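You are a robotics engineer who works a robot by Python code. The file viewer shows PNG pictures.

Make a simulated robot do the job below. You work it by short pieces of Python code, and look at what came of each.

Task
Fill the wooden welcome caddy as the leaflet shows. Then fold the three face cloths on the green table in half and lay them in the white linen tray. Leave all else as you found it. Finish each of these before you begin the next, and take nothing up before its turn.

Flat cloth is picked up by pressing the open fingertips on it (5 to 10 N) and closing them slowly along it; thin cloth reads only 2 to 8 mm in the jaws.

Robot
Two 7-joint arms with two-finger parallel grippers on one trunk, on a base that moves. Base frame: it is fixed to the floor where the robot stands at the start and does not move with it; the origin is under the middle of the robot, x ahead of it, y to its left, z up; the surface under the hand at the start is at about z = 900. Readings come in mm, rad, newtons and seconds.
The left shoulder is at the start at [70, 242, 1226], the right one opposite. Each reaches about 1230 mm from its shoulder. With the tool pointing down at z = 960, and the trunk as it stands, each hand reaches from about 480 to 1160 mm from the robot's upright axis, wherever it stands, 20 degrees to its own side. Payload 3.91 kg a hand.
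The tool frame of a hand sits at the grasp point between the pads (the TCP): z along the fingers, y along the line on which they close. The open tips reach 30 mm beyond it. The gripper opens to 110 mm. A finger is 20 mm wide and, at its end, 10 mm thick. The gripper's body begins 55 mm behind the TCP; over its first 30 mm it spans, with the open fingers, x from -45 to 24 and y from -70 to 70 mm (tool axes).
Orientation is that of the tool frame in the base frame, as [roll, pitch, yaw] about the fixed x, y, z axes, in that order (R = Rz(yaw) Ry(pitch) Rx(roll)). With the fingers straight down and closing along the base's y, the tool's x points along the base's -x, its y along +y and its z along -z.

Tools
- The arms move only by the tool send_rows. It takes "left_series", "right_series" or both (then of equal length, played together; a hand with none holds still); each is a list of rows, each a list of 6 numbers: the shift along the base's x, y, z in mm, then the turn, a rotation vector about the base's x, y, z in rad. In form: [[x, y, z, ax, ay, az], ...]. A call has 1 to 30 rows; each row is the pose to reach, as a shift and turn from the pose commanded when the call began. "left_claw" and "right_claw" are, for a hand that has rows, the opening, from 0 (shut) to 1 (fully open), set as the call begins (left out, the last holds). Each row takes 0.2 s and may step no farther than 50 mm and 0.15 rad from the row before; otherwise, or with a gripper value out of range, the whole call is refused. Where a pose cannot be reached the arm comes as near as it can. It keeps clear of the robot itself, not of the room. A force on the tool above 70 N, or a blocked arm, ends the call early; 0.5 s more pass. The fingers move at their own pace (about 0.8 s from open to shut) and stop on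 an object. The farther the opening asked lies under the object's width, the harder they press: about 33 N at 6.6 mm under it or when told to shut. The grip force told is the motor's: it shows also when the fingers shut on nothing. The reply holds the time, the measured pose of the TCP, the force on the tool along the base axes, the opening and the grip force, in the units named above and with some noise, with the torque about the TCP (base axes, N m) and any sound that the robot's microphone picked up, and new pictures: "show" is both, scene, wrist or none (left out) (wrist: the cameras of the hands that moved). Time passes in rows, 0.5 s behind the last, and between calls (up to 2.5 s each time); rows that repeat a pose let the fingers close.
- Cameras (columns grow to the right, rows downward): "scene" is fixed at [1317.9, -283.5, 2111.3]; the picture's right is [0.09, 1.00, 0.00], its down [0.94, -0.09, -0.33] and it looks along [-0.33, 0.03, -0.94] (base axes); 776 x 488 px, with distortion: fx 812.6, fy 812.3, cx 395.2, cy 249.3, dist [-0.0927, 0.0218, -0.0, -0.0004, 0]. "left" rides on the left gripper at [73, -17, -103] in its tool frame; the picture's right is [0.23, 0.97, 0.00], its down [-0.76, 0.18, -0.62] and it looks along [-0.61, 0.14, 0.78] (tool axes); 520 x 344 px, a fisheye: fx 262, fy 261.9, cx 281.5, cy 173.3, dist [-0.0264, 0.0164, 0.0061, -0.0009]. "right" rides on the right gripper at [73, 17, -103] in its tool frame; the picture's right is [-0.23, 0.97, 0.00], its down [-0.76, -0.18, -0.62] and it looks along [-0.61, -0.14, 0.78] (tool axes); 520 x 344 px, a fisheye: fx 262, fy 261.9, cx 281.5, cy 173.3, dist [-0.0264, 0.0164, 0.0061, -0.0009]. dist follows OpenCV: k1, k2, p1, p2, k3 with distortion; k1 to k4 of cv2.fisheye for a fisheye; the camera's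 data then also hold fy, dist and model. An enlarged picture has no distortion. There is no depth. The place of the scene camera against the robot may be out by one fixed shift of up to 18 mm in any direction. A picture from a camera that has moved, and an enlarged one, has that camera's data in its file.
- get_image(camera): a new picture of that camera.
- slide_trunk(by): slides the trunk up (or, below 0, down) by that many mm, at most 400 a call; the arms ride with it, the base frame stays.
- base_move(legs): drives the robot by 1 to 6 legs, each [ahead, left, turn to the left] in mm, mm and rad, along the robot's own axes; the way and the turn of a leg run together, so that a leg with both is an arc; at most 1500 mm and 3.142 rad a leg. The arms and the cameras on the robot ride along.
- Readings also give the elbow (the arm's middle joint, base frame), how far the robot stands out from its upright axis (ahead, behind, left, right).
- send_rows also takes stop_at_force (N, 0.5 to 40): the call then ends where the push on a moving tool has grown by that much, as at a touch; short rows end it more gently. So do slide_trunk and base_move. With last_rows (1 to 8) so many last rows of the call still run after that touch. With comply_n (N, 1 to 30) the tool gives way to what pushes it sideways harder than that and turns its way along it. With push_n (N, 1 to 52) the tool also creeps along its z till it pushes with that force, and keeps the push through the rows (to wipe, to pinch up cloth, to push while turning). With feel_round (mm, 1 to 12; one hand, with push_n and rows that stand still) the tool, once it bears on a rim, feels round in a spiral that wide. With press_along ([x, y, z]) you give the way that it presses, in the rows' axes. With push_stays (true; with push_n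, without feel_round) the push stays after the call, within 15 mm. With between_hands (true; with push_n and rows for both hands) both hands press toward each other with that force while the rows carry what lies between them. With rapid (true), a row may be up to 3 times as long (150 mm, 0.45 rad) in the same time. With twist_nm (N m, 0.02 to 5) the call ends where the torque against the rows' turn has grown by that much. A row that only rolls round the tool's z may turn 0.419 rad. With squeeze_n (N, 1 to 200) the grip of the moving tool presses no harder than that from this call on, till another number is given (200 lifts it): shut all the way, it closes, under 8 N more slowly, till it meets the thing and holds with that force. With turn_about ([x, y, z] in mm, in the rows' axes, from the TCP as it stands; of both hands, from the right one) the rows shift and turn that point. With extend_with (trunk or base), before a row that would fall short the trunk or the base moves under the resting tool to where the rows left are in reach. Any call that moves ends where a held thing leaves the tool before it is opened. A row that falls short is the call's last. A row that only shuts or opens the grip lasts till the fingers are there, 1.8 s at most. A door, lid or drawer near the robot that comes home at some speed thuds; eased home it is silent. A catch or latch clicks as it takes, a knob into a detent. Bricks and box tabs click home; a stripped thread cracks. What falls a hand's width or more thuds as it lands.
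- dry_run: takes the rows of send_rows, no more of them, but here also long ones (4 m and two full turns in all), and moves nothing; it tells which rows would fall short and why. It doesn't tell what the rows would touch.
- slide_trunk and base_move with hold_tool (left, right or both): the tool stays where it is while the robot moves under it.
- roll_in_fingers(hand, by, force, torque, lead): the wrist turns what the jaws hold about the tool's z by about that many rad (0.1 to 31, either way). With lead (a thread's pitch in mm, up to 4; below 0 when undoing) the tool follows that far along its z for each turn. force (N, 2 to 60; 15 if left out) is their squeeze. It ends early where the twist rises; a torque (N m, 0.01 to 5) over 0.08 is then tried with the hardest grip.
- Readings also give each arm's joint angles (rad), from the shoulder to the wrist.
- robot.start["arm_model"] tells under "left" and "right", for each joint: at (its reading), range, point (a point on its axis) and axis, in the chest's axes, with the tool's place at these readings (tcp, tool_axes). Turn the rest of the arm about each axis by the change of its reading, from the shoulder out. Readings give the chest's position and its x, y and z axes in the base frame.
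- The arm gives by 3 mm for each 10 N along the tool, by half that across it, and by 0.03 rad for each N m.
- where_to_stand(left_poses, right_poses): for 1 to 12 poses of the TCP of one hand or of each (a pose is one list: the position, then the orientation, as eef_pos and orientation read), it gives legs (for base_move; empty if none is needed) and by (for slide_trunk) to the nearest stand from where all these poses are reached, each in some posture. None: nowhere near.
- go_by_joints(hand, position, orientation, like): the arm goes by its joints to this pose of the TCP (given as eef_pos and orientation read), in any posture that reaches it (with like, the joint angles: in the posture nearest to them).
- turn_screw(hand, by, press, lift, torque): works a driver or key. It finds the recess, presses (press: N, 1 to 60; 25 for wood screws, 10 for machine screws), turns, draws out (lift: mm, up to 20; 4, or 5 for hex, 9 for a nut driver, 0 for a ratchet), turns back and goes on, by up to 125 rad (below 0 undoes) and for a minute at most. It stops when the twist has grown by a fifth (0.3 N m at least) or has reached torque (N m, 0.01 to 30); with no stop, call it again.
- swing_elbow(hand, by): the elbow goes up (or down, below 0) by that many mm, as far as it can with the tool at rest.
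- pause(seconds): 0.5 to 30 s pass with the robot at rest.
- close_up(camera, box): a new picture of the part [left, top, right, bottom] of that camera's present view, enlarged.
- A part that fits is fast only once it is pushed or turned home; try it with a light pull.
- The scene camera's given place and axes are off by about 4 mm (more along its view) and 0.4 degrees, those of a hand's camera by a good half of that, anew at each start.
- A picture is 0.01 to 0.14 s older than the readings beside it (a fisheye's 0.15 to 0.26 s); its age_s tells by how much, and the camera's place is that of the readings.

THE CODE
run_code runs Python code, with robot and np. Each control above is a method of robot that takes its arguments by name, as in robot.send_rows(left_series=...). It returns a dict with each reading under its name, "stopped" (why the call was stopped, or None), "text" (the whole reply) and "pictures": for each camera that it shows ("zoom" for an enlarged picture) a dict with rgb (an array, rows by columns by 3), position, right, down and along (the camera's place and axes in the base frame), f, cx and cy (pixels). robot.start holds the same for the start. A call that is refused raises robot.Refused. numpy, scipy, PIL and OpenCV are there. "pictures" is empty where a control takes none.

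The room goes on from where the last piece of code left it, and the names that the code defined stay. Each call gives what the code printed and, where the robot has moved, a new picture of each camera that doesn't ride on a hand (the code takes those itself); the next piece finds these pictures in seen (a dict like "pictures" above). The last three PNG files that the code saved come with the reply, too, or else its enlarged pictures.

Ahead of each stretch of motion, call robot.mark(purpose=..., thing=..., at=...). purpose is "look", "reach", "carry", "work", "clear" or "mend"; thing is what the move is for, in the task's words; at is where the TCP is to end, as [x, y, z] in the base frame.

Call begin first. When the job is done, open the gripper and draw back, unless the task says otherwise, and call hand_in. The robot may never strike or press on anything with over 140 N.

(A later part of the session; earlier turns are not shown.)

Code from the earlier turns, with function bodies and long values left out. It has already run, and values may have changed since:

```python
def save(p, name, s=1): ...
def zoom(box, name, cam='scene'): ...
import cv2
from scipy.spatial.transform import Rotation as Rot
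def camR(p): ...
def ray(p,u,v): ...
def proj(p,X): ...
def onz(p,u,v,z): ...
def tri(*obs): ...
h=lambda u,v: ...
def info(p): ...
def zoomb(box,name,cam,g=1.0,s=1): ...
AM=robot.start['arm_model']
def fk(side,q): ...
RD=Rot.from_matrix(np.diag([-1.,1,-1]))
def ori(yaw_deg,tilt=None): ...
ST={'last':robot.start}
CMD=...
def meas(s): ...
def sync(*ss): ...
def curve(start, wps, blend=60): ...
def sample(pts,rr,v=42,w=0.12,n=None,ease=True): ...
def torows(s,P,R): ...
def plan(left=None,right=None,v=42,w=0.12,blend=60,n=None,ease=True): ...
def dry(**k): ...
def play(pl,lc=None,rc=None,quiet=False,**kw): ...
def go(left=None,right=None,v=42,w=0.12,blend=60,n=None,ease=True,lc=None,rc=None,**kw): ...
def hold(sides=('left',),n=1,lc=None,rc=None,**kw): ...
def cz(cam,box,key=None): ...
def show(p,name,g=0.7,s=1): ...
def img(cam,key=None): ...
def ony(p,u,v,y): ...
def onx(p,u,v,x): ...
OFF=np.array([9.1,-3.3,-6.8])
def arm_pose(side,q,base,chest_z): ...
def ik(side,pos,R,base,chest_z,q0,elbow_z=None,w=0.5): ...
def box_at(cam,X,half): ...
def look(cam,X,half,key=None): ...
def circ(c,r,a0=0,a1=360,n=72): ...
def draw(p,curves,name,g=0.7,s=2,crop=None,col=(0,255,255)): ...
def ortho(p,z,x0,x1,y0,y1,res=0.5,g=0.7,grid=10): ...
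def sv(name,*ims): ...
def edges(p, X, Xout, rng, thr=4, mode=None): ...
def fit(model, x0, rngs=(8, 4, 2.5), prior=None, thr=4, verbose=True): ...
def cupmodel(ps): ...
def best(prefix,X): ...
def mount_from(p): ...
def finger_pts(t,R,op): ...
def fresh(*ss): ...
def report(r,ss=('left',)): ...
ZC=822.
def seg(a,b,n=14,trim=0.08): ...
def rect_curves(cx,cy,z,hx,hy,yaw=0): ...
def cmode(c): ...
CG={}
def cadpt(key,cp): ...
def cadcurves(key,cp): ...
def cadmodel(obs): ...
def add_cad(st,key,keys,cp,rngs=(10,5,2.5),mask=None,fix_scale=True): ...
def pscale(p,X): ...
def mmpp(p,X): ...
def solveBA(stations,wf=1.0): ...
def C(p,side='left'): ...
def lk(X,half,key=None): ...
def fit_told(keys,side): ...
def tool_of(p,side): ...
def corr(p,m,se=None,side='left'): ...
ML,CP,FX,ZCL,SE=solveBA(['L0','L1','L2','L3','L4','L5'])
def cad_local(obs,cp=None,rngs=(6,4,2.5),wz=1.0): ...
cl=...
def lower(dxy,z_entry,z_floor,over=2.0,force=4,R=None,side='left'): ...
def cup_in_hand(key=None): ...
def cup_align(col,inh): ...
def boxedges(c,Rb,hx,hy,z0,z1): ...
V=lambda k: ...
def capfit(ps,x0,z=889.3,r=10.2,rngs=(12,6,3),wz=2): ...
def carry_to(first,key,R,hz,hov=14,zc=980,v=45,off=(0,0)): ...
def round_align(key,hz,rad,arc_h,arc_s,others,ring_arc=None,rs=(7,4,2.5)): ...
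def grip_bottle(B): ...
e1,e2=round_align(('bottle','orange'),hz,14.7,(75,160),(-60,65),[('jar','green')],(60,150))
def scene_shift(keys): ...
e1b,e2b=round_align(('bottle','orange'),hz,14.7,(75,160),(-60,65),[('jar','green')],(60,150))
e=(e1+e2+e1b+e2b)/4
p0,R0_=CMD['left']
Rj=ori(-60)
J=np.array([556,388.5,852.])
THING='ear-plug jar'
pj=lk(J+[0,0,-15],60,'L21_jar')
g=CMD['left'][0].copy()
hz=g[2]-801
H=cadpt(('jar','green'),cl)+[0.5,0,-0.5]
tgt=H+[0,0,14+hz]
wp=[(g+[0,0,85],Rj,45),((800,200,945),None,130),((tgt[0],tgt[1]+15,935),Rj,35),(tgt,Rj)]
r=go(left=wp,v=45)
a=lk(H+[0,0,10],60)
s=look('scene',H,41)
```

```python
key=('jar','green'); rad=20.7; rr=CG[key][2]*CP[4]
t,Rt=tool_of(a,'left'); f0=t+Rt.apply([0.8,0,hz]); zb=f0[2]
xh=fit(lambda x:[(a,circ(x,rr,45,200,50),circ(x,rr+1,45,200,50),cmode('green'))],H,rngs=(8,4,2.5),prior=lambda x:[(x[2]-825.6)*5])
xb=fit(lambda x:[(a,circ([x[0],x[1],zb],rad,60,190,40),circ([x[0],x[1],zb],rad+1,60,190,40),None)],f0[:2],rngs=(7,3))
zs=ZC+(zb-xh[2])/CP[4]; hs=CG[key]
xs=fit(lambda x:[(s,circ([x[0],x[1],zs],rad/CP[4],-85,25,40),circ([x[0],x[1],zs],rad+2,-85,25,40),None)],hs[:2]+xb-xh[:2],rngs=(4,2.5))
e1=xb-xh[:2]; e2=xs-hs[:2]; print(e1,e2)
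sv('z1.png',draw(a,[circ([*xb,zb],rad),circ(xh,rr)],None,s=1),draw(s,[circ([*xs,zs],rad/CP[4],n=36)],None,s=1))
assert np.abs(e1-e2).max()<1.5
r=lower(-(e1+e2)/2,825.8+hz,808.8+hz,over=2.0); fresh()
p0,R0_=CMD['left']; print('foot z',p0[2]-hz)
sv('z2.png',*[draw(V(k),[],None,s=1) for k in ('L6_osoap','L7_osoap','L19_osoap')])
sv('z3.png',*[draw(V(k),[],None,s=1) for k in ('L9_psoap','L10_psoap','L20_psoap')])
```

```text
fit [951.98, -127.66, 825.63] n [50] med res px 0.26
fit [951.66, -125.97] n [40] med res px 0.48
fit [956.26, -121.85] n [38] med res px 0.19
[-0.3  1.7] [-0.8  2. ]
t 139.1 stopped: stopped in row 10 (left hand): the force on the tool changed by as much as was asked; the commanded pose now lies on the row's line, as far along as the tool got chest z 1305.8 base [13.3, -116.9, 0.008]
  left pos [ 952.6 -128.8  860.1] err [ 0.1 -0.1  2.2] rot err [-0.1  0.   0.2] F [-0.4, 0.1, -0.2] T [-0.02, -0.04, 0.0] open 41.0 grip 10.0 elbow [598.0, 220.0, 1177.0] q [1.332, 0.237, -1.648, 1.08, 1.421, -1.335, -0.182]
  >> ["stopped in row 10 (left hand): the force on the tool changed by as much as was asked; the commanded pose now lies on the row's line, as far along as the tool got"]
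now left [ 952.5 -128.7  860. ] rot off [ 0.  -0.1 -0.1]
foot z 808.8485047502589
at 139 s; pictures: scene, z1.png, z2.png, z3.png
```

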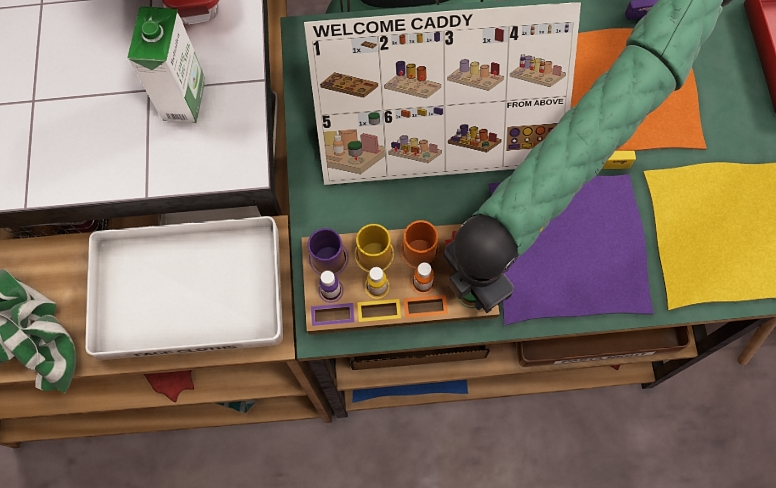

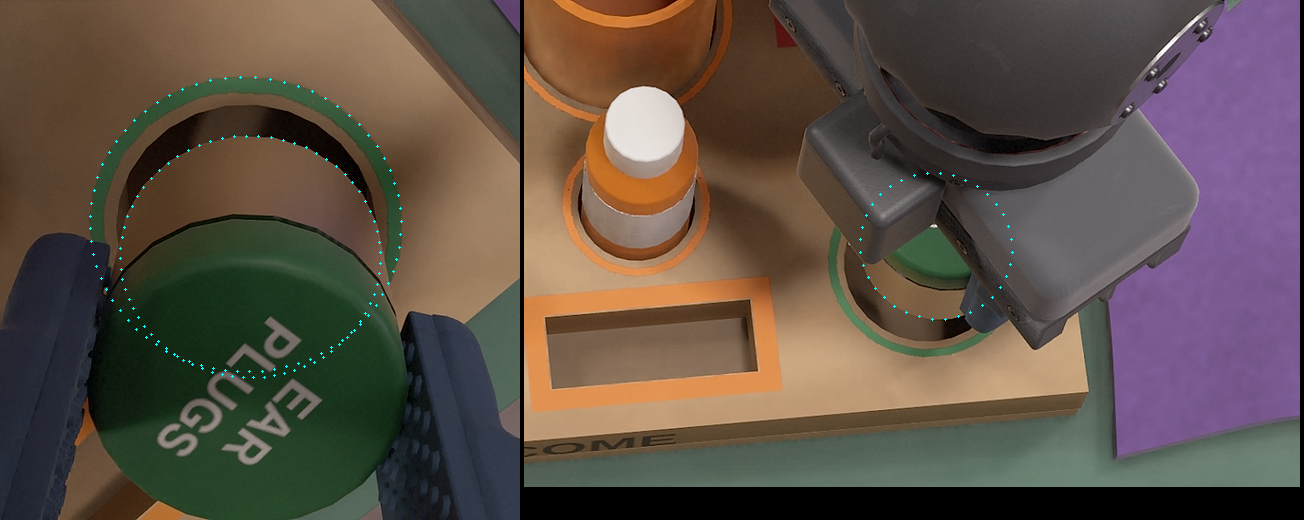

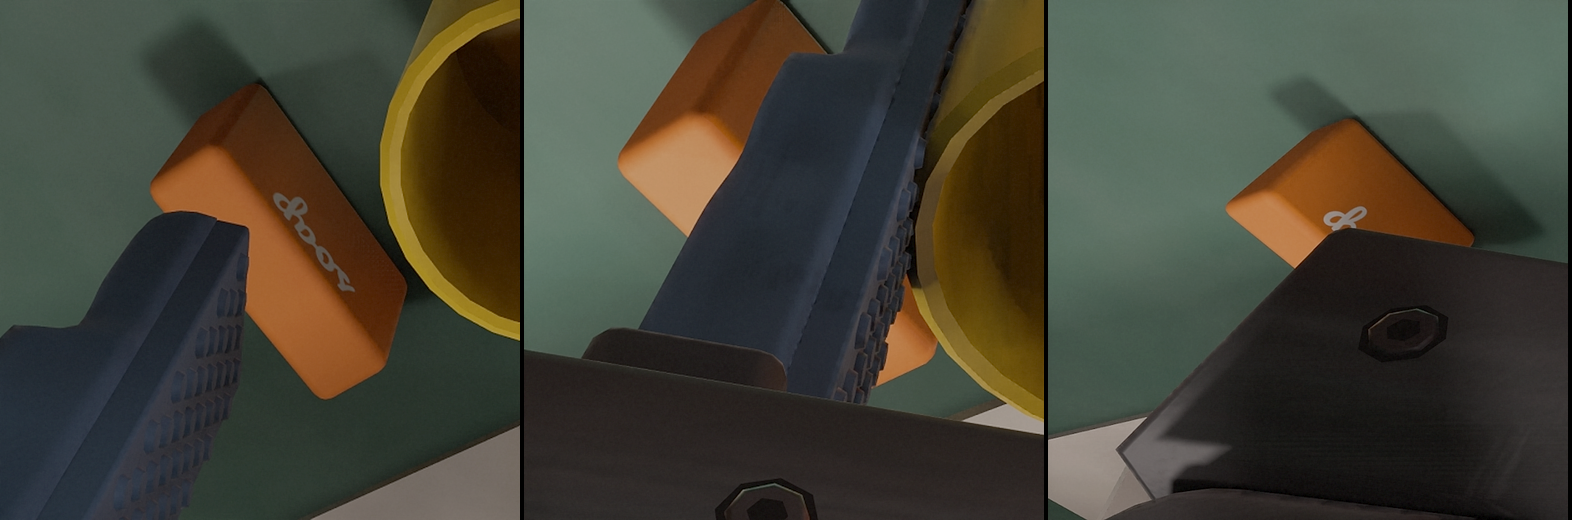

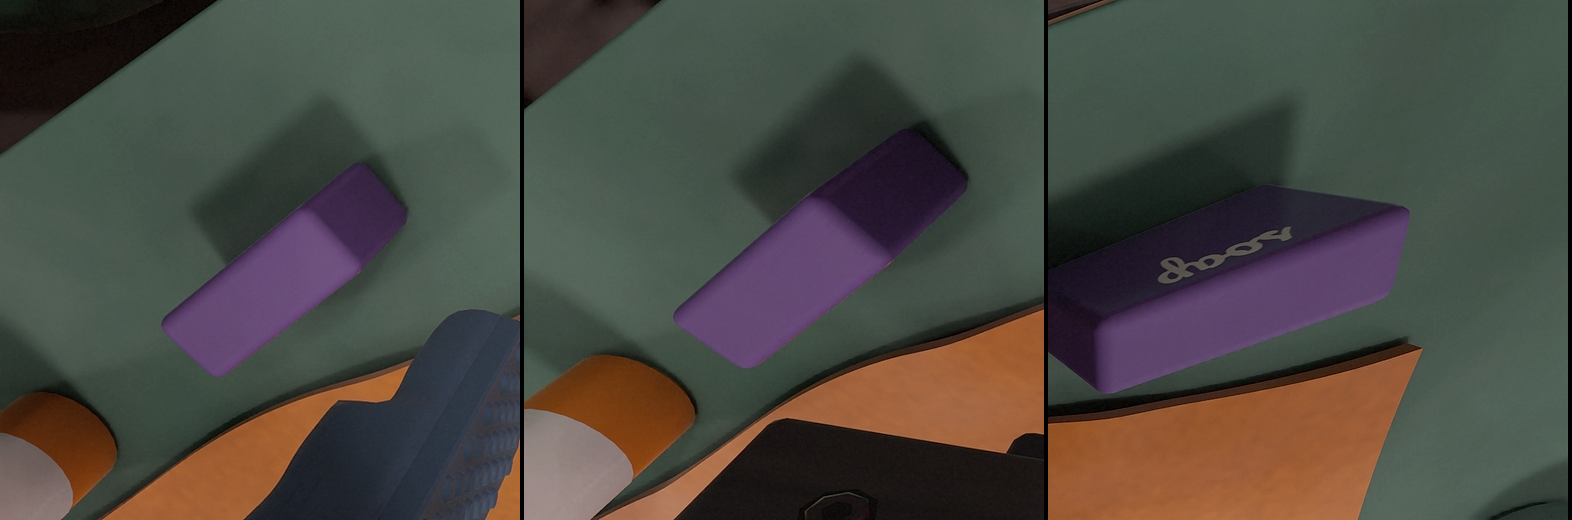

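```python
zt=836
sv('z1.png',*[ortho(V(k),zt,405,455,225,305,0.16,grid=5) for k in ('L9_psoap','L10_psoap','L20_psoap')])
sv('z2.png',*[ortho(V(k),zt,430,510,-100,-40,0.16,grid=5) for k in ('L6_osoap','L7_osoap','L19_osoap')])
sv('z3.png',*[ortho(V(k),zt,710,765,120,200,0.16,grid=5) for k in ('L0_2','L1_purBL','L2_purBL')])
```

```text
at 139 s; pictures: z1.png, z2.png, z3.png
```

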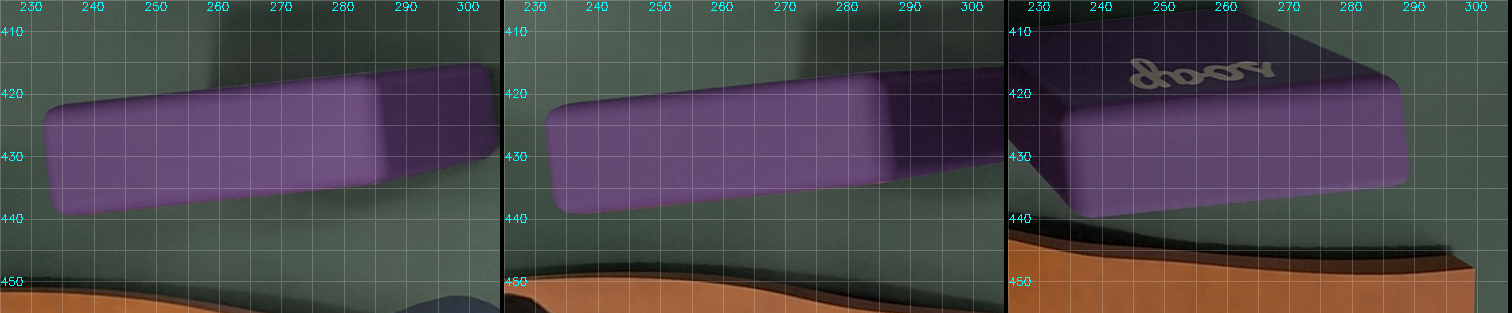

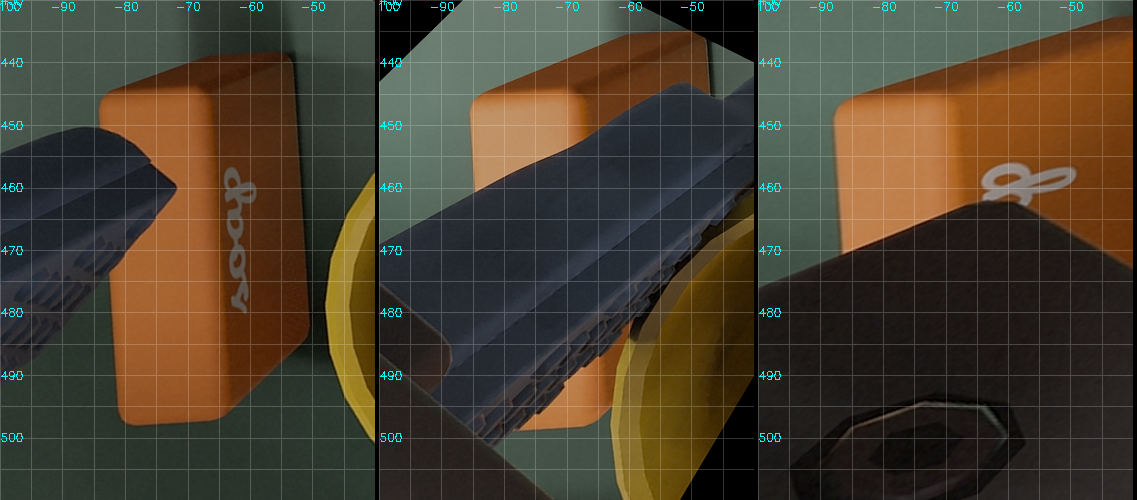

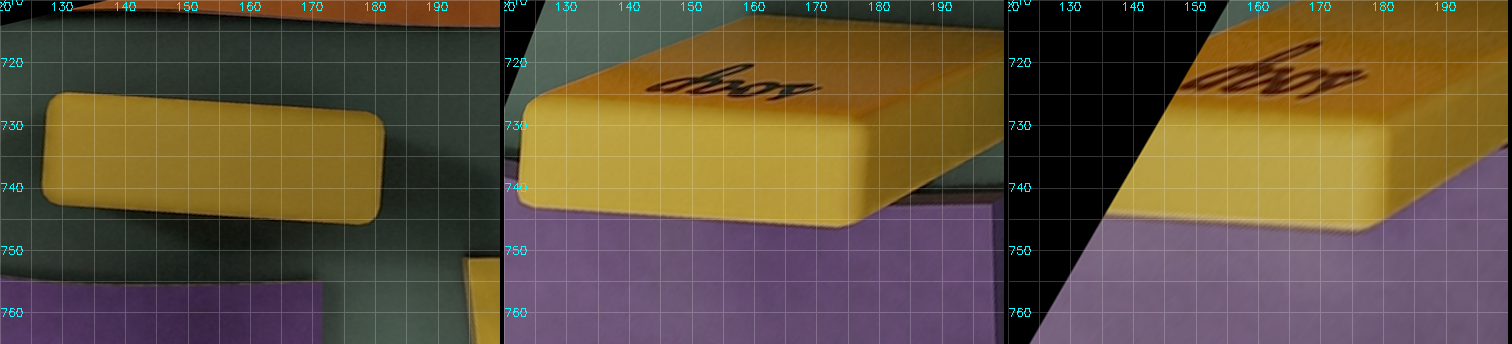

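```python
SO=np.array([471,-72.5,851.]); Ro=ori(-86.8)
wp=[(p0+[0,0,70],R0_,35),((740,225,950),None,130),((480,215,950),None,90),(SO+[-3,15,85],Ro,35),(SO+[0,0,48],Ro)]
assert dry(left=wp)
robot.mark(purpose='clear',thing='ear-plug jar',at=list(p0+[0,0,70]))
r=hold(lc=76,quiet=True)
THING='orange soap'; robot.mark(purpose='reach',thing=THING,at=list(SO))
r=go(left=wp,v=47); fresh()
ps=lk(SO+[0,0,-20],65,'L22_soap'); show(ps,'z1.png',0.7,1.5)
sv('z2.png',ortho(ps,837.5,430,510,-100,-40,0.16,grid=5),ortho(V('L6_osoap'),837.5,430,510,-100,-40,0.16,grid=5),ortho(ps,802,430,510,-100,-40,0.16,grid=5))
```

```text
dry 25 rows: every row is in reach
t 145.5 stopped: None chest z 1305.5 base [13.3, -116.9, 0.008]
  left pos [471.2 -72.9 899.5] err [ 0.2 -0.4  0.5] rot err [-0.1 -0.1 -0.4] F [-0.4, 0.0, -0.1] T [0.0, -0.02, 0.0] open 76.0 grip 0.0 elbow [506.0, 424.0, 1154.0] q [1.244, 0.646, -1.759, 2.332, 1.107, -1.48, 0.206]
now left [471.1 -72.9 899.4] rot off [-0.1 -0.1 -0.4]
at 145 s; pictures: scene, z1.png, z2.png
```

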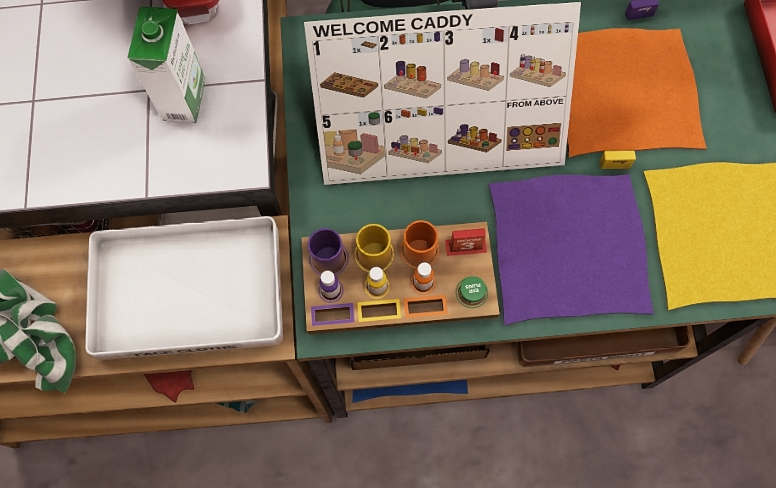

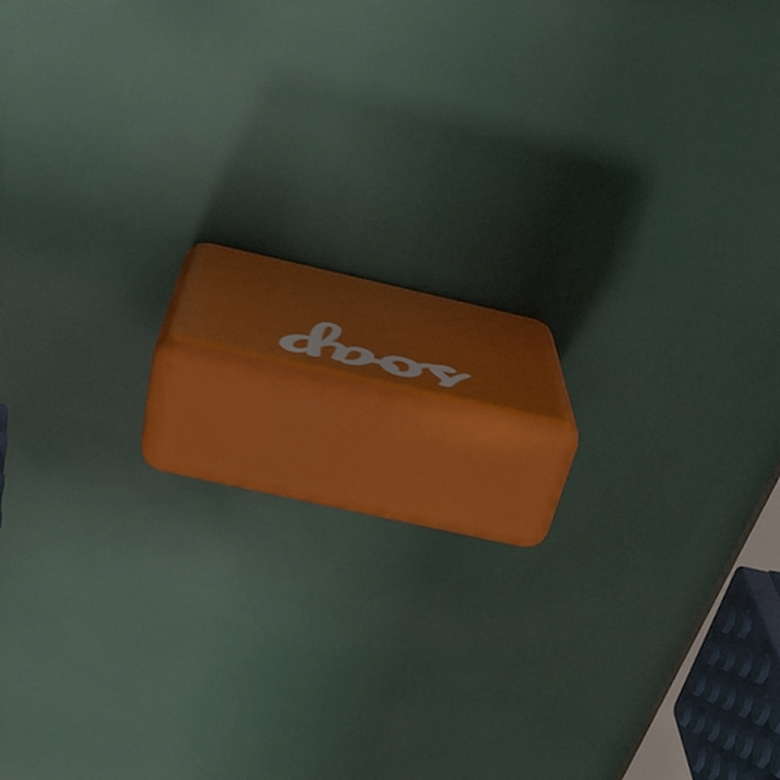

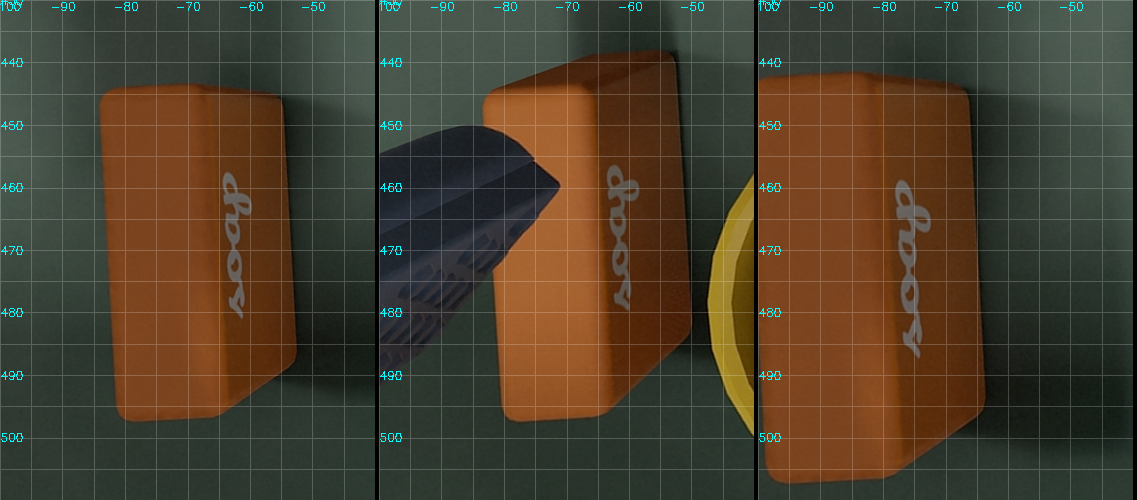

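```python
def sil(p,c,Rb,h,rad,n=16,edges_=None):
    # rounded box, centre c, half sizes h (thin, long, high); returns silhouette curves
    cam=Rb.inv().apply(np.array(p['position'])-c); hi=np.array(h)-rad; out=[]; used=[]
    for ax in range(3):
        b,d=[k for k in range(3) if k!=ax]
        for sb in (-1,1):
            for sd in (-1,1):
                vis=(sb*cam[b]>h[b]-0.01)!=(sd*cam[d]>h[d]-0.01)
                if (edges_ is None and vis) or (edges_ is not None and (ax,sb,sd) in edges_):
                    P=np.zeros((n,3)); P[:,ax]=np.linspace(-hi[ax],hi[ax],n)*0.9; P[:,b]=sb*hi[b]; P[:,d]=sd*hi[d]
                    e=np.eye(3)[ax]; nn=np.cross(P[0]-cam,e); nn/=np.linalg.norm(nn)
                    if nn@(P[0]*(1-e))<0: nn=-nn
                    out.append((c+Rb.apply(P+rad*nn),c+Rb.apply(P+(rad+1)*nn))); used.append((ax,sb,sd))
    return out,used
def soapfit(ps,c0,yaw0,dims=None,rngs=(12,6,3),pitch=False,zw=3,skip=()):
    h0=np.array(SH if dims is None else dims)
    Rb=lambda x:Rot.from_euler('z',x[3],degrees=True)*Rot.from_euler('y',x[4],degrees=True)
    x0=np.r_[c0,yaw0,0,h0]; U=[[u for u in sil(p,x0[:3],Rb(x0),h0,2.5)[1] if u not in skip] for p in ps]
    mdl=lambda x:[(p,X,Xo,None) for p,u in zip(ps,U) for X,Xo in sil(p,x[:3],Rb(x),x[5:],2.5,edges_=u)[0]]
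    x=fit(mdl,x0,rngs=rngs,thr=3,prior=lambda x:np.r_[(x[5:]-h0)*(0.5 if dims is not None else 100),(x[2]-x[7]-(c0[2]-h0[2]))*zw,x[4]*(1 if pitch else 100)])
    return x,[[X for X,_ in sil(p,x[:3],Rb(x),x[5:],2.5,edges_=u)[0]] for p,u in zip(ps,U)]
xs_,cv_=soapfit([ps],[470.4,-73.8,819.5],-86.85,dims=[8.9,26.7,18.5]); draw(ps,cv_[0],'z1.png',s=1.5)
SH=xs_[5:]
assert np.abs(xs_[:2]-[470.4,-73.8]).max()<1.5
def grip_soap(x):
    Rg=ori(x[3]+(0 if abs(x[3])<200 else 0)); g=np.r_[x[:2],851.]
    go(left=[(g+[0,0,26],Rg,10),(g,Rg)],v=28,quiet=True)
    r=hold(lc=0,squeeze_n=11); fresh(); assert 50<r['left_opening']<56
    return CMD['left'][0].copy(),Rg
g,Rg=grip_soap(xs_); hz=g[2]-801
H=cadpt(('soap','orange'),cl)+[0.5,0,-0.5]; tgt=H+[0,0,13+hz]; Rs=ori(0.15)
wp=[(g+[0,0,75],Rg,40),((480,215,950),None,90),((760,225,955),None,130),((972,-60,945),Rs,100),((tgt[0]+1,tgt[1],935),Rs,25),(tgt,Rs)]
assert dry(left=wp); robot.mark(purpose='carry',thing=THING,at=list(tgt-[0,0,30]))
r=go(left=wp,v=45); fresh()
a=lk(H+[0,0,15],70,'L23'); s=look('scene',H,41,'S23'); sv('z2.png',draw(a,[],None,s=1),draw(s,[],None,s=1))
```

```text
fit [470.24, -73.48, 820.71, -86.79, 0.0, 8.86, 26.66, 19.7] n [16, 16, 16, 16, 16, 16] med res px 0.01
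t 148.9 stopped: None chest z 1306.1 base [13.3, -116.9, 0.008]
  left pos [470.  -73.1 851.4] err [-0.2  0.4  0.4] rot err [-0.3 -0.  -0.2] F [-0.5, 0.1, 0.0] T [-0.06, -0.04, -0.01] open 53.3 grip 9.2 elbow [499.0, 421.0, 1132.0] q [1.196, 0.639, -1.81, 2.283, 1.028, -1.429, 0.195]
now left [470.1 -73.  851.3] rot off [-0.3 -0.  -0.2]
dry 28 rows: every row is in reach
t 154.8 stopped: None chest z 1305.7 base [13.3, -116.9, 0.008]
  left pos [ 968.4 -205.   887.9] err [-0.2 -0.1 -1.1] rot err [ 0.3  0.  -0.2] F [-0.5, 0.1, -0.2] T [-0.01, -0.05, 0.01] open 53.3 grip 8.7 elbow [607.0, 144.0, 1181.0] q [1.339, 0.096, -1.595, 0.939, 1.4, -1.393, 0.855]
now left [ 968.4 -205.1  887.8] rot off [ 0.3 -0.  -0.2]
at 155 s; pictures: scene, z1.png, z2.png
```

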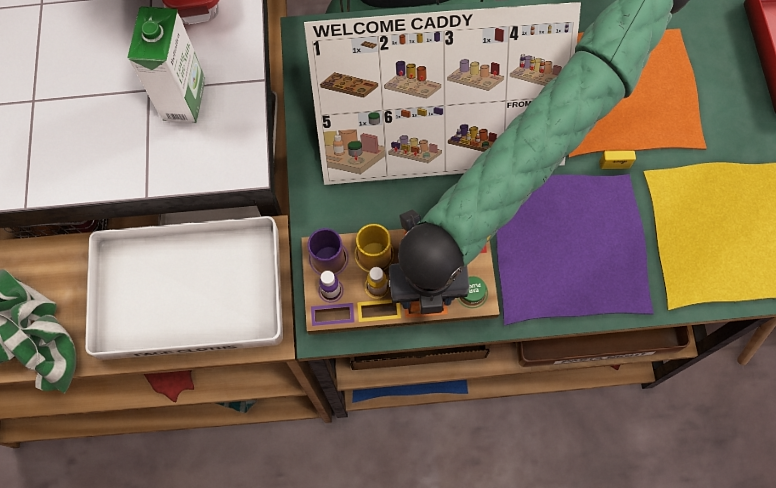

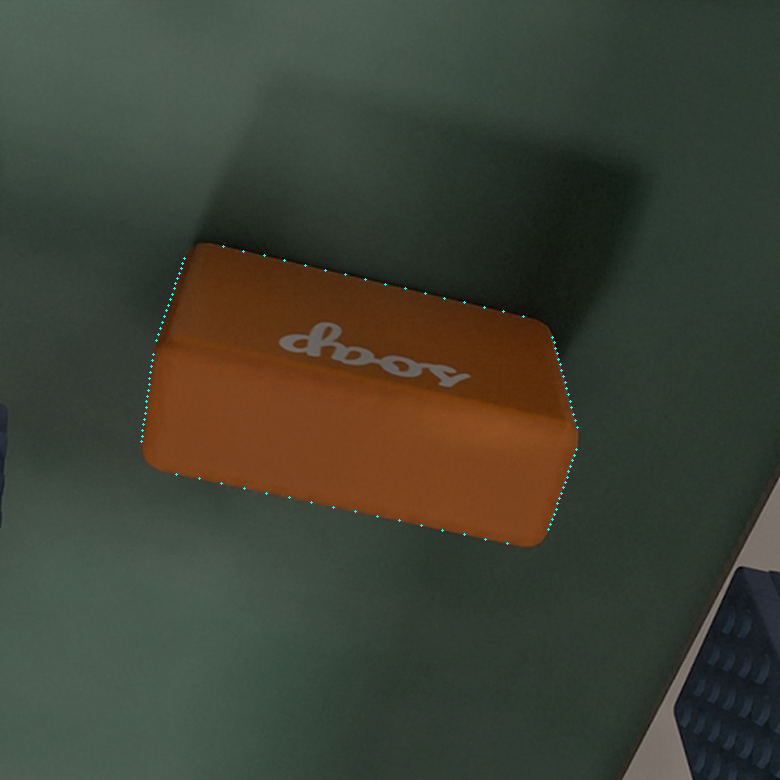

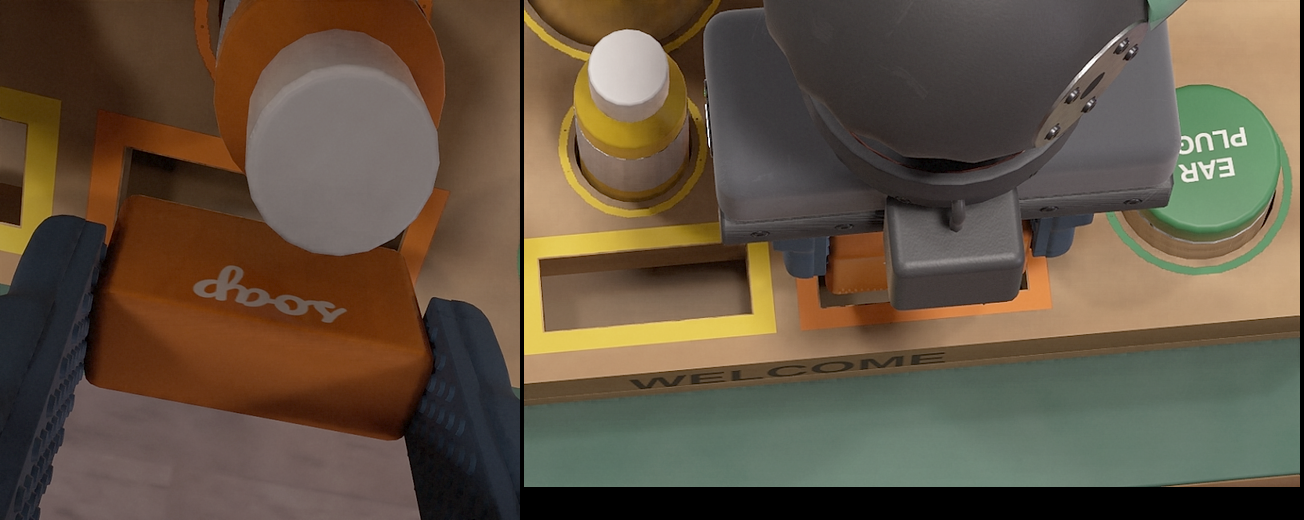

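```python
def soap_align(col,hz,a,s):
    key=('soap',col); t,Rt=tool_of(a,'left'); c0=t+Rt.apply([0,0,hz-SH[2]]); yaw=np.degrees((Rt*RD.inv()).as_rotvec()[2])
    x,cv_=soapfit([a],c0,yaw,rngs=(8,4,2.5),pitch=True,zw=5)
    c=cad_local([(a,[key])],cl+[0.5,0,0,0,0],rngs=(10,5,2.5),wz=5); H=cadpt(key,c)
    foot=x[:3]+(Rot.from_euler('z',x[3],degrees=True)*Rot.from_euler('y',x[4],degrees=True)).apply([0,0,-SH[2]])
    print('foot',foot,'slot',H,'yaw',round(x[3]-np.degrees(c[3]),2),'pitch',round(x[4],2),'err',foot[:2]-H[:2])
    zs=ZC+(foot[2]+1-H[2])/CP[4]; hs=CG[key]
    w=(hs[0]-4,hs[0]+20,hs[1]-36,hs[1]+36)
    im=draw(a,cv_[0]+[X for X,_ in cadcurves(key,c)],None,s=1)
    o=ortho(s,zs,*w,0.1,grid=0)
    for yy in (-28.85,28.85): j=int((hs[1]+yy-w[2])/0.1); cv2.line(o,(j,0),(j,o.shape[0]),(0,255,255),1)
    i=int((hs[0]+10.5-w[0])/0.1); cv2.line(o,(0,i),(o.shape[1],i),(0,255,255),1)
    sv('z1.png',im,o)
    return foot[:2]-H[:2],x[3]-np.degrees(c[3])
e1,ey=soap_align('orange',hz,a,s)
```

```text
fit [969.1, -205.05, 856.99, 0.38, -0.64, 8.86, 26.66, 19.7] n [16, 12, 9, 16, 14, 16] med res px 0.29
fit [911.88, -242.13, 824.86, 0.0, 0.98] n [4, 3, 10, 10] med res px 0.11
foot [ 969.3 -205.   837.3] slot [ 968.2 -205.1  824.9] yaw 0.3 pitch -0.64 err [1.1 0.1]
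at 155 s; pictures: z1.png
```

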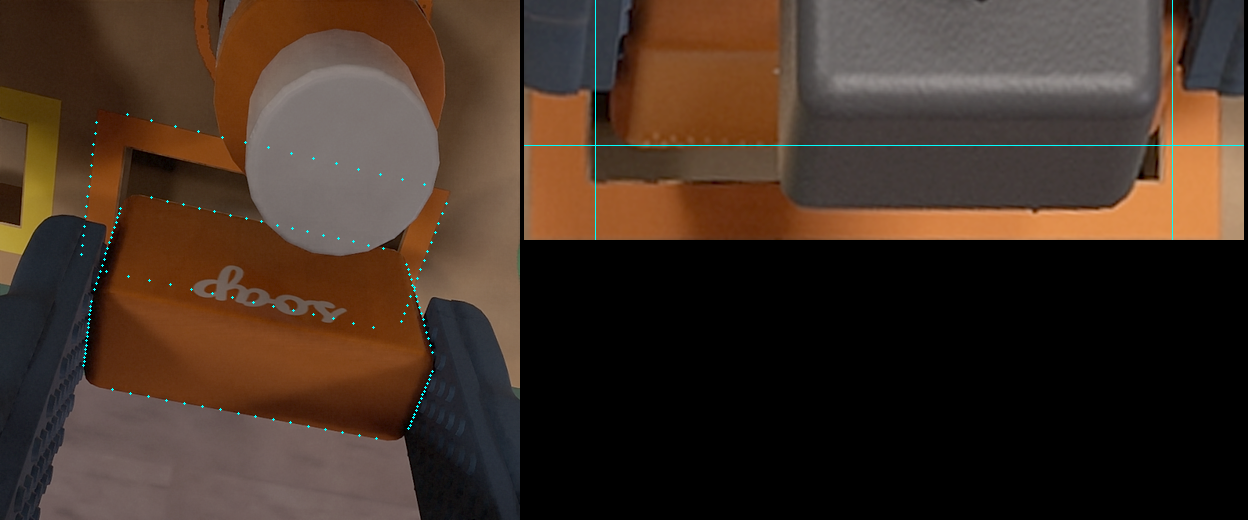

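```python
r=lower([-1.2,-0.1],825.8+hz,808.8+hz,over=1.8); fresh()
p0,R0_=CMD['left']; print('foot z',p0[2]-hz); assert p0[2]-hz<810.5
show(lk(H+[0,0,15],70),'z3.png')
SP=np.array([428,260.5,851.]); Rp=ori(5.7)
wp=[(p0+[0,0,80],R0_,22),((940,-20,950),None,110),((720,255,950),None,130),(SP+[15,0,85],Rp,35),(SP+[0,0,48],Rp)]
assert dry(left=wp)
robot.mark(purpose='clear',thing='orange soap',at=list(p0+[0,0,80]))
r=hold(lc=72,quiet=True)
THING='purple soap'; robot.mark(purpose='reach',thing=THING,at=list(SP))
r=go(left=wp,v=47); fresh()
ps=lk(SP+[0,0,-20],65,'L24_soap')
xs_,cv_=soapfit([ps],[428,260.5,820.7],5.7); draw(ps,cv_[0],'z1.png',s=1.5)
```

```text
t 157.0 stopped: None chest z 1305.7 base [13.3, -116.9, 0.008]
  left pos [ 967.8 -204.9  859.2] err [0.6 0.3 0.9] rot err [ 0.3  0.  -0.2] F [0.0, 0.1, 0.6] T [-0.03, -0.06, 0.01] open 53.3 grip 8.7 elbow [603.0, 136.0, 1164.0] q [1.307, 0.084, -1.595, 0.906, 1.381, -1.367, 0.838]
now left [ 967.8 -205.   859.2] rot off [ 0.3 -0.  -0.2]
foot z 808.8942938108987
dry 23 rows: every row is in reach
t 163.1 stopped: None chest z 1306.6 base [13.3, -116.9, 0.008]
  left pos [428.1 260.3 899.4] err [ 0.1 -0.2  0.4] rot err [ 0.2  0.1 -0.5] F [-0.3, 0.2, -0.2] T [-0.02, -0.04, 0.0] open 72.4 grip 0.0 elbow [170.0, 658.0, 1261.0] q [1.166, 1.445, -1.733, 2.449, 1.082, -1.264, 1.171]
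now left [428.1 260.1 899.3] rot off [ 0.2  0.1 -0.5]
fit [427.27, 259.8, 820.66, 6.0, 0.0, 8.86, 26.66, 19.7] n [16, 16, 16, 16, 16, 16] med res px 0.02
at 163 s; pictures: scene, z3.png, z1.png
```

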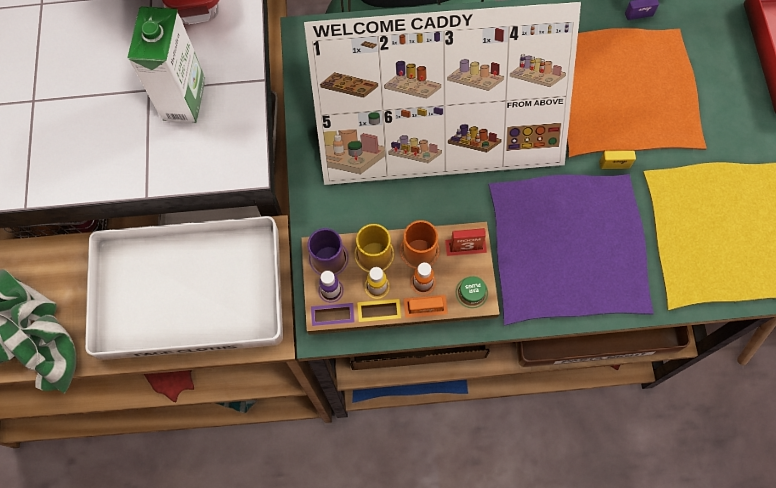

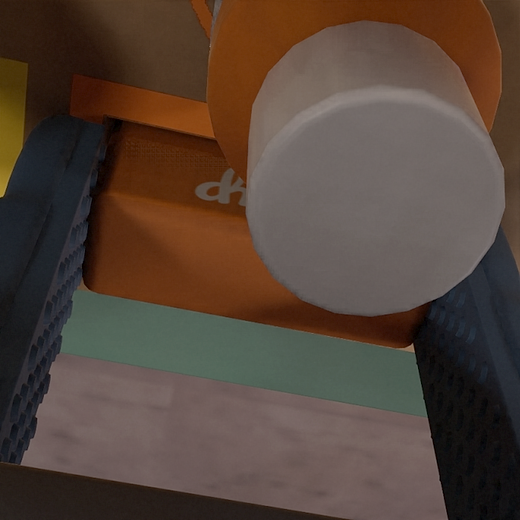

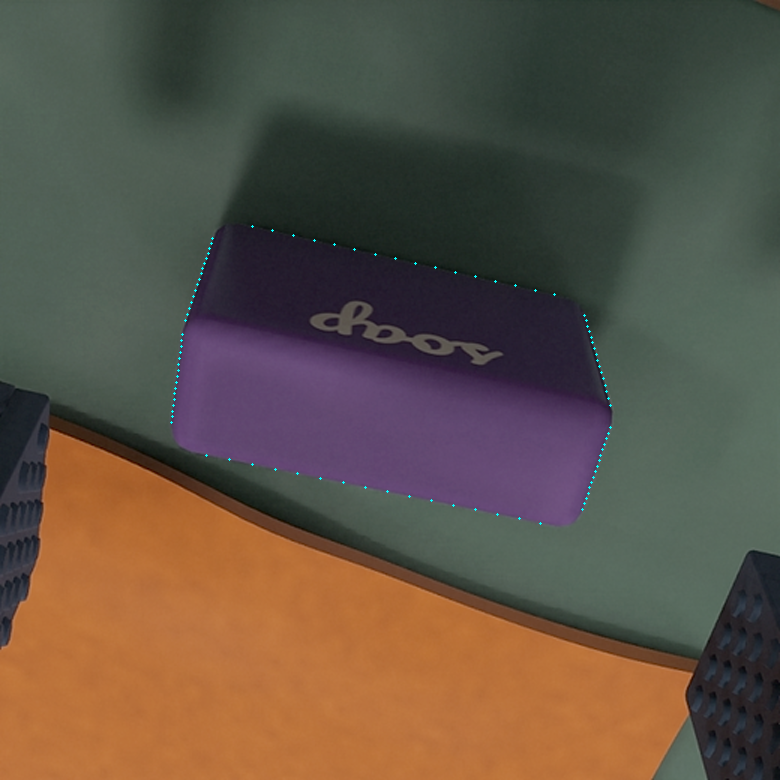

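```python
def fresh(*ss):
    for s in ss or ('left',):
        p=img(s); t,R=tool_of(p,s); e=np.degrees((R*CMD[s][1].inv()).as_rotvec()); CMD[s]=(t,R)
        print('now',s,t,'rot off',e)
fresh()
g,Rg=grip_soap(xs_); hz=g[2]-801
robot.mark(purpose='carry',thing=THING,at=[969,-355,859])
r=go(left=[(g+[0,0,70],Rg,40),((730,330,965),ori(15))],v=45)
r=robot.base_move(legs=[[57,0,-0.308]]); ST['last']=r; sync(); report(r,('left','right'))
fresh('left','right')
```

```text
now left [428.1 260.1 899.3] rot off [ 0.2  0.1 -0.5]
t 166.4 stopped: None chest z 1306.6 base [13.3, -116.9, 0.008]
  left pos [426.8 259.4 851.1] err [-0.5 -0.4  0.1] rot err [-0.1 -0.   0.4] F [-0.3, -0.4, 0.2] T [-0.01, -0.03, 0.0] open 53.3 grip 9.3 elbow [184.0, 654.0, 1243.0] q [1.091, 1.405, -1.759, 2.395, 0.997, -1.197, 1.213]
now left [426.9 259.3 851.1] rot off [-0.1 -0.   0.3]
t 168.9 stopped: None chest z 1305.6 base [13.3, -116.9, 0.008]
  left pos [730.3 330.7 964.5] err [ 0.3  0.7 -0.5] rot err [-0.1 -0.  -0.4] F [-0.4, 0.1, -0.7] T [-0.01, -0.03, 0.0] open 53.3 grip 9.3 elbow [316.0, 610.0, 1254.0] q [1.358, 1.169, -1.581, 1.843, 1.429, -1.388, 0.935]
t 170.7 stopped: None chest z 1305.7 base [69.1, -127.9, -0.296]
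  left pos [888.2  86.2 963.8] err [0. 0. 0.] rot err [0. 0. 0.] F [-0.1, 0.1, -0.6] T [-0.02, 0.0, 0.01] open 53.3 grip 9.2 elbow [576.0, 477.0, 1254.0] q [1.356, 1.169, -1.581, 1.843, 1.429, -1.388, 0.944]
  right pos [ 559.7 -633.7 1290.1] err [0. 0. 0.] rot err [0. 0. 0.] F [0.7, 0.3, -0.2] T [-0.05, 0.1, 0.0] open 110.0 grip 0.0 elbow [170.0, -910.0, 1314.0] q [1.543, 1.14, -1.155, 2.121, 1.766, -1.904, 1.011]
now left [888.   86.1 963.8] rot off [ 0.  -0.  -0.1]
now right [ 559.5 -633.7 1290.1] rot off [-0.   0.   0.1]
at 171 s; pictures: scene
```

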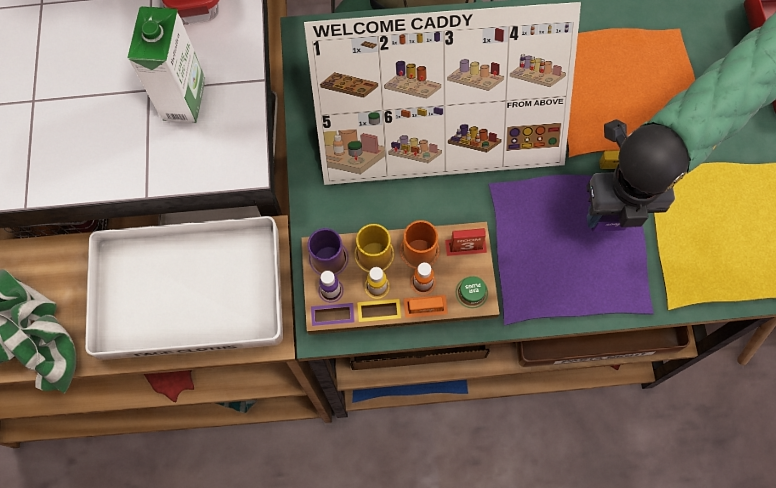

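```python
def sim_arm(side,q0,P,R,base,chz):
    q=np.array(q0,float); out=[]
    for i in range(len(P)):
        for it in range(4):
            t,Rm,pts=arm_pose(side,q,base,chz); e=np.r_[P[i]-t,300*(R[i]*Rot.from_matrix(Rm).inv()).as_rotvec()]
            J=np.zeros((6,7))
            for j in range(7):
                dq=q.copy(); dq[j]+=1e-4; t2,R2,_=arm_pose(side,dq,base,chz); J[:,j]=np.r_[t2-t,300*Rot.from_matrix(R2@Rm.T).as_rotvec()]/1e-4
            q=q+J.T@np.linalg.solve(J@J.T+25*np.eye(6),e)
        t,Rm,pts=arm_pose(side,q,base,chz); out.append((q.copy(),pts+0.5*OFF,t,Rm))
    return out
u,v_=np.meshgrid(np.linspace(0,1,25),np.linspace(0,1,35)); u=u.ravel(); v_=v_.ravel()
OBS={'leaflet':np.c_[731+(577-731)*u,-357+430*v_,803+(1072-803)*u],
     'carton':np.array([[x,y,z] for x in np.linspace(545,645,6) for y in np.linspace(-625,-525,6) for z in np.linspace(900,1115,12)]),
     'counter':np.array([[x,y,900] for x in np.linspace(300,777,30) for y in np.linspace(-1100,-439,50)]),
     'caddy':np.array([[x,y,z] for x in np.linspace(845,945,8) for y in np.linspace(-383,-100,20) for z in (830,860,897)])}
def segd(X,a,b):
    d=b-a; t=np.clip((X-a)@d/(d@d),0,1); return np.linalg.norm(X-a-t[:,None]*d,axis=1).min()
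def clear(out):
    res={}
    for n,X in OBS.items():
        m=[1e9]*3
        for q,pts,t,Rm in out:
            Y=(X-t)@Rm
            def boxd(lo,hi): return np.linalg.norm(np.maximum(0,np.maximum(np.array(lo)-Y,Y-np.array(hi))),axis=1).min()
            hand=min(boxd((-45,-72,-130),(26,72,-55)),boxd((-11,-55,-55),(11,55,30)),boxd((26,-40,-135),(98,40,-80)),segd(X,pts[5],pts[6])-58)
            m=[min(m[0],segd(X,pts[1],pts[3])-65),min(m[1],segd(X,pts[3],pts[5])-58),min(m[2],hand)]
        res[n]=[int(k) for k in m]
    return {k:v for k,v in res.items() if min(v)<120}
def predict(base=None,q0=None,**k):
    pl=plan(**k); r=ST['last']; res={}
    for s,(P,R) in pl.items():
        out=sim_arm(s,(q0 or {}).get(s,r[s+'_joint angles']),P,R,base or r['robot x, y, heading'],r['chest position'][2]); Q=np.array([o[0] for o in out]); lo,hi=np.array(AM[s]['range']).T
        print(s,'end elbow',out[-1][1][3].round(),'q',np.round(Q[-1],2).tolist(),'limit margin',np.round(np.minimum(Q-lo,hi-Q).min(0),2).tolist(),'clear(upper,fore,hand)',clear(out)); res[s]=out
    return res
# check against the last real move
pl_=sample(*curve((np.array([426.9,259.3,851.1]),ori(6)),[(np.array([426.9,259.3,921.]),ori(6),40),((730,330,965),ori(15))]))
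o=sim_arm('left',[1.091,1.405,-1.759,2.395,0.997,-1.197,1.213],*pl_,[13.3,-116.9,0.008],1306); print(np.round(o[-1][0],2),o[-1][1][3])
H=cadpt(('soap','purple'),cl)+[0.3,0,-0.5]; tgt=H+[0,0,13+hz]; Rs=ori(0.15)
wp=[((975,-70,955),Rs,100),((tgt[0]+2,tgt[1],945),Rs,28),(tgt,Rs)]
predict(left=wp+[(tgt-[0,0,30],Rs)]); dry(left=wp)
```

```text
[ 1.3  1.2 -1.6  1.9  1.4 -1.4  0.9] [ 319.7  610.9 1247.8]
left end elbow [ 736.   80. 1164.] q [1.3, 0.35, -1.61, 1.19, 1.38, -1.36, 1.16] limit margin [1.59, 0.75, 0.96, 0.69, 1.43, 0.56, 1.82] clear(upper,fore,hand) {'leaflet': [64, 125, 176], 'counter': [517, 199, 110], 'caddy': [274, 98, 12]}
dry 14 rows: every row is in reach
at 171 s; pictures: scene
```

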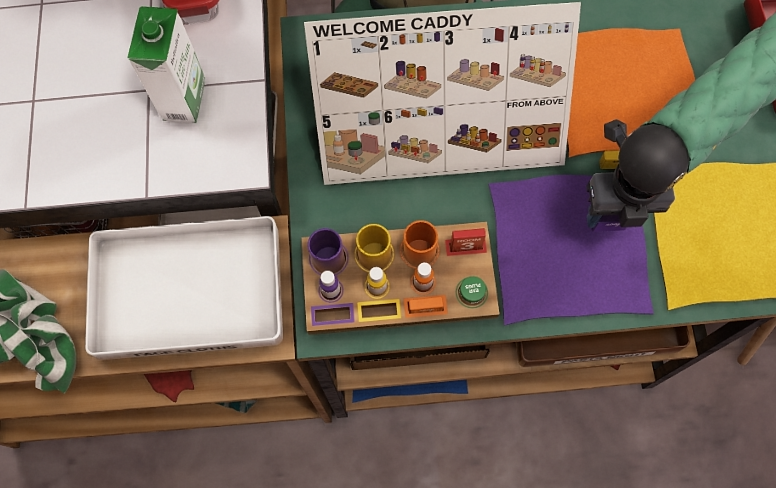

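```python
r=go(left=wp,v=42); fresh()
a=lk(H+[0,0,15],70,'L25'); s=look('scene',H,41,'S25')
e1,ey=soap_align('purple',hz,a,s)
p=img('left','L25full'); show(p,'z2.png',0.8,2)
```

```text
t 174.0 stopped: None chest z 1305.8 base [69.0, -127.7, -0.296]
  left pos [ 967.3 -355.   889.9] err [-1.2  0.2  1. ] rot err [ 0.1 -0.1 -0.2] F [-0.4, 0.3, -0.6] T [-0.04, -0.04, 0.0] open 53.3 grip 8.7 elbow [734.0, 88.0, 1184.0] q [1.333, 0.363, -1.595, 1.22, 1.389, -1.388, 1.175]
now left [ 967.3 -355.2  889.8] rot off [ 0.1 -0.1 -0.1]
fit [967.41, -355.18, 859.4, -0.02, -0.73, 8.86, 26.66, 19.71] n [15, 15, 8, 16, 13, 16] med res px 0.29
fit [912.49, -241.63, 825.55, 0.0, 0.98] n [5, 0, 10, 9] med res px 0.01
foot [ 967.7 -355.2  839.7] slot [ 968.9 -355.   825.5] yaw -0.09 pitch -0.73 err [-1.3 -0.2]
at 174 s; pictures: scene, z1.png, z2.png
```

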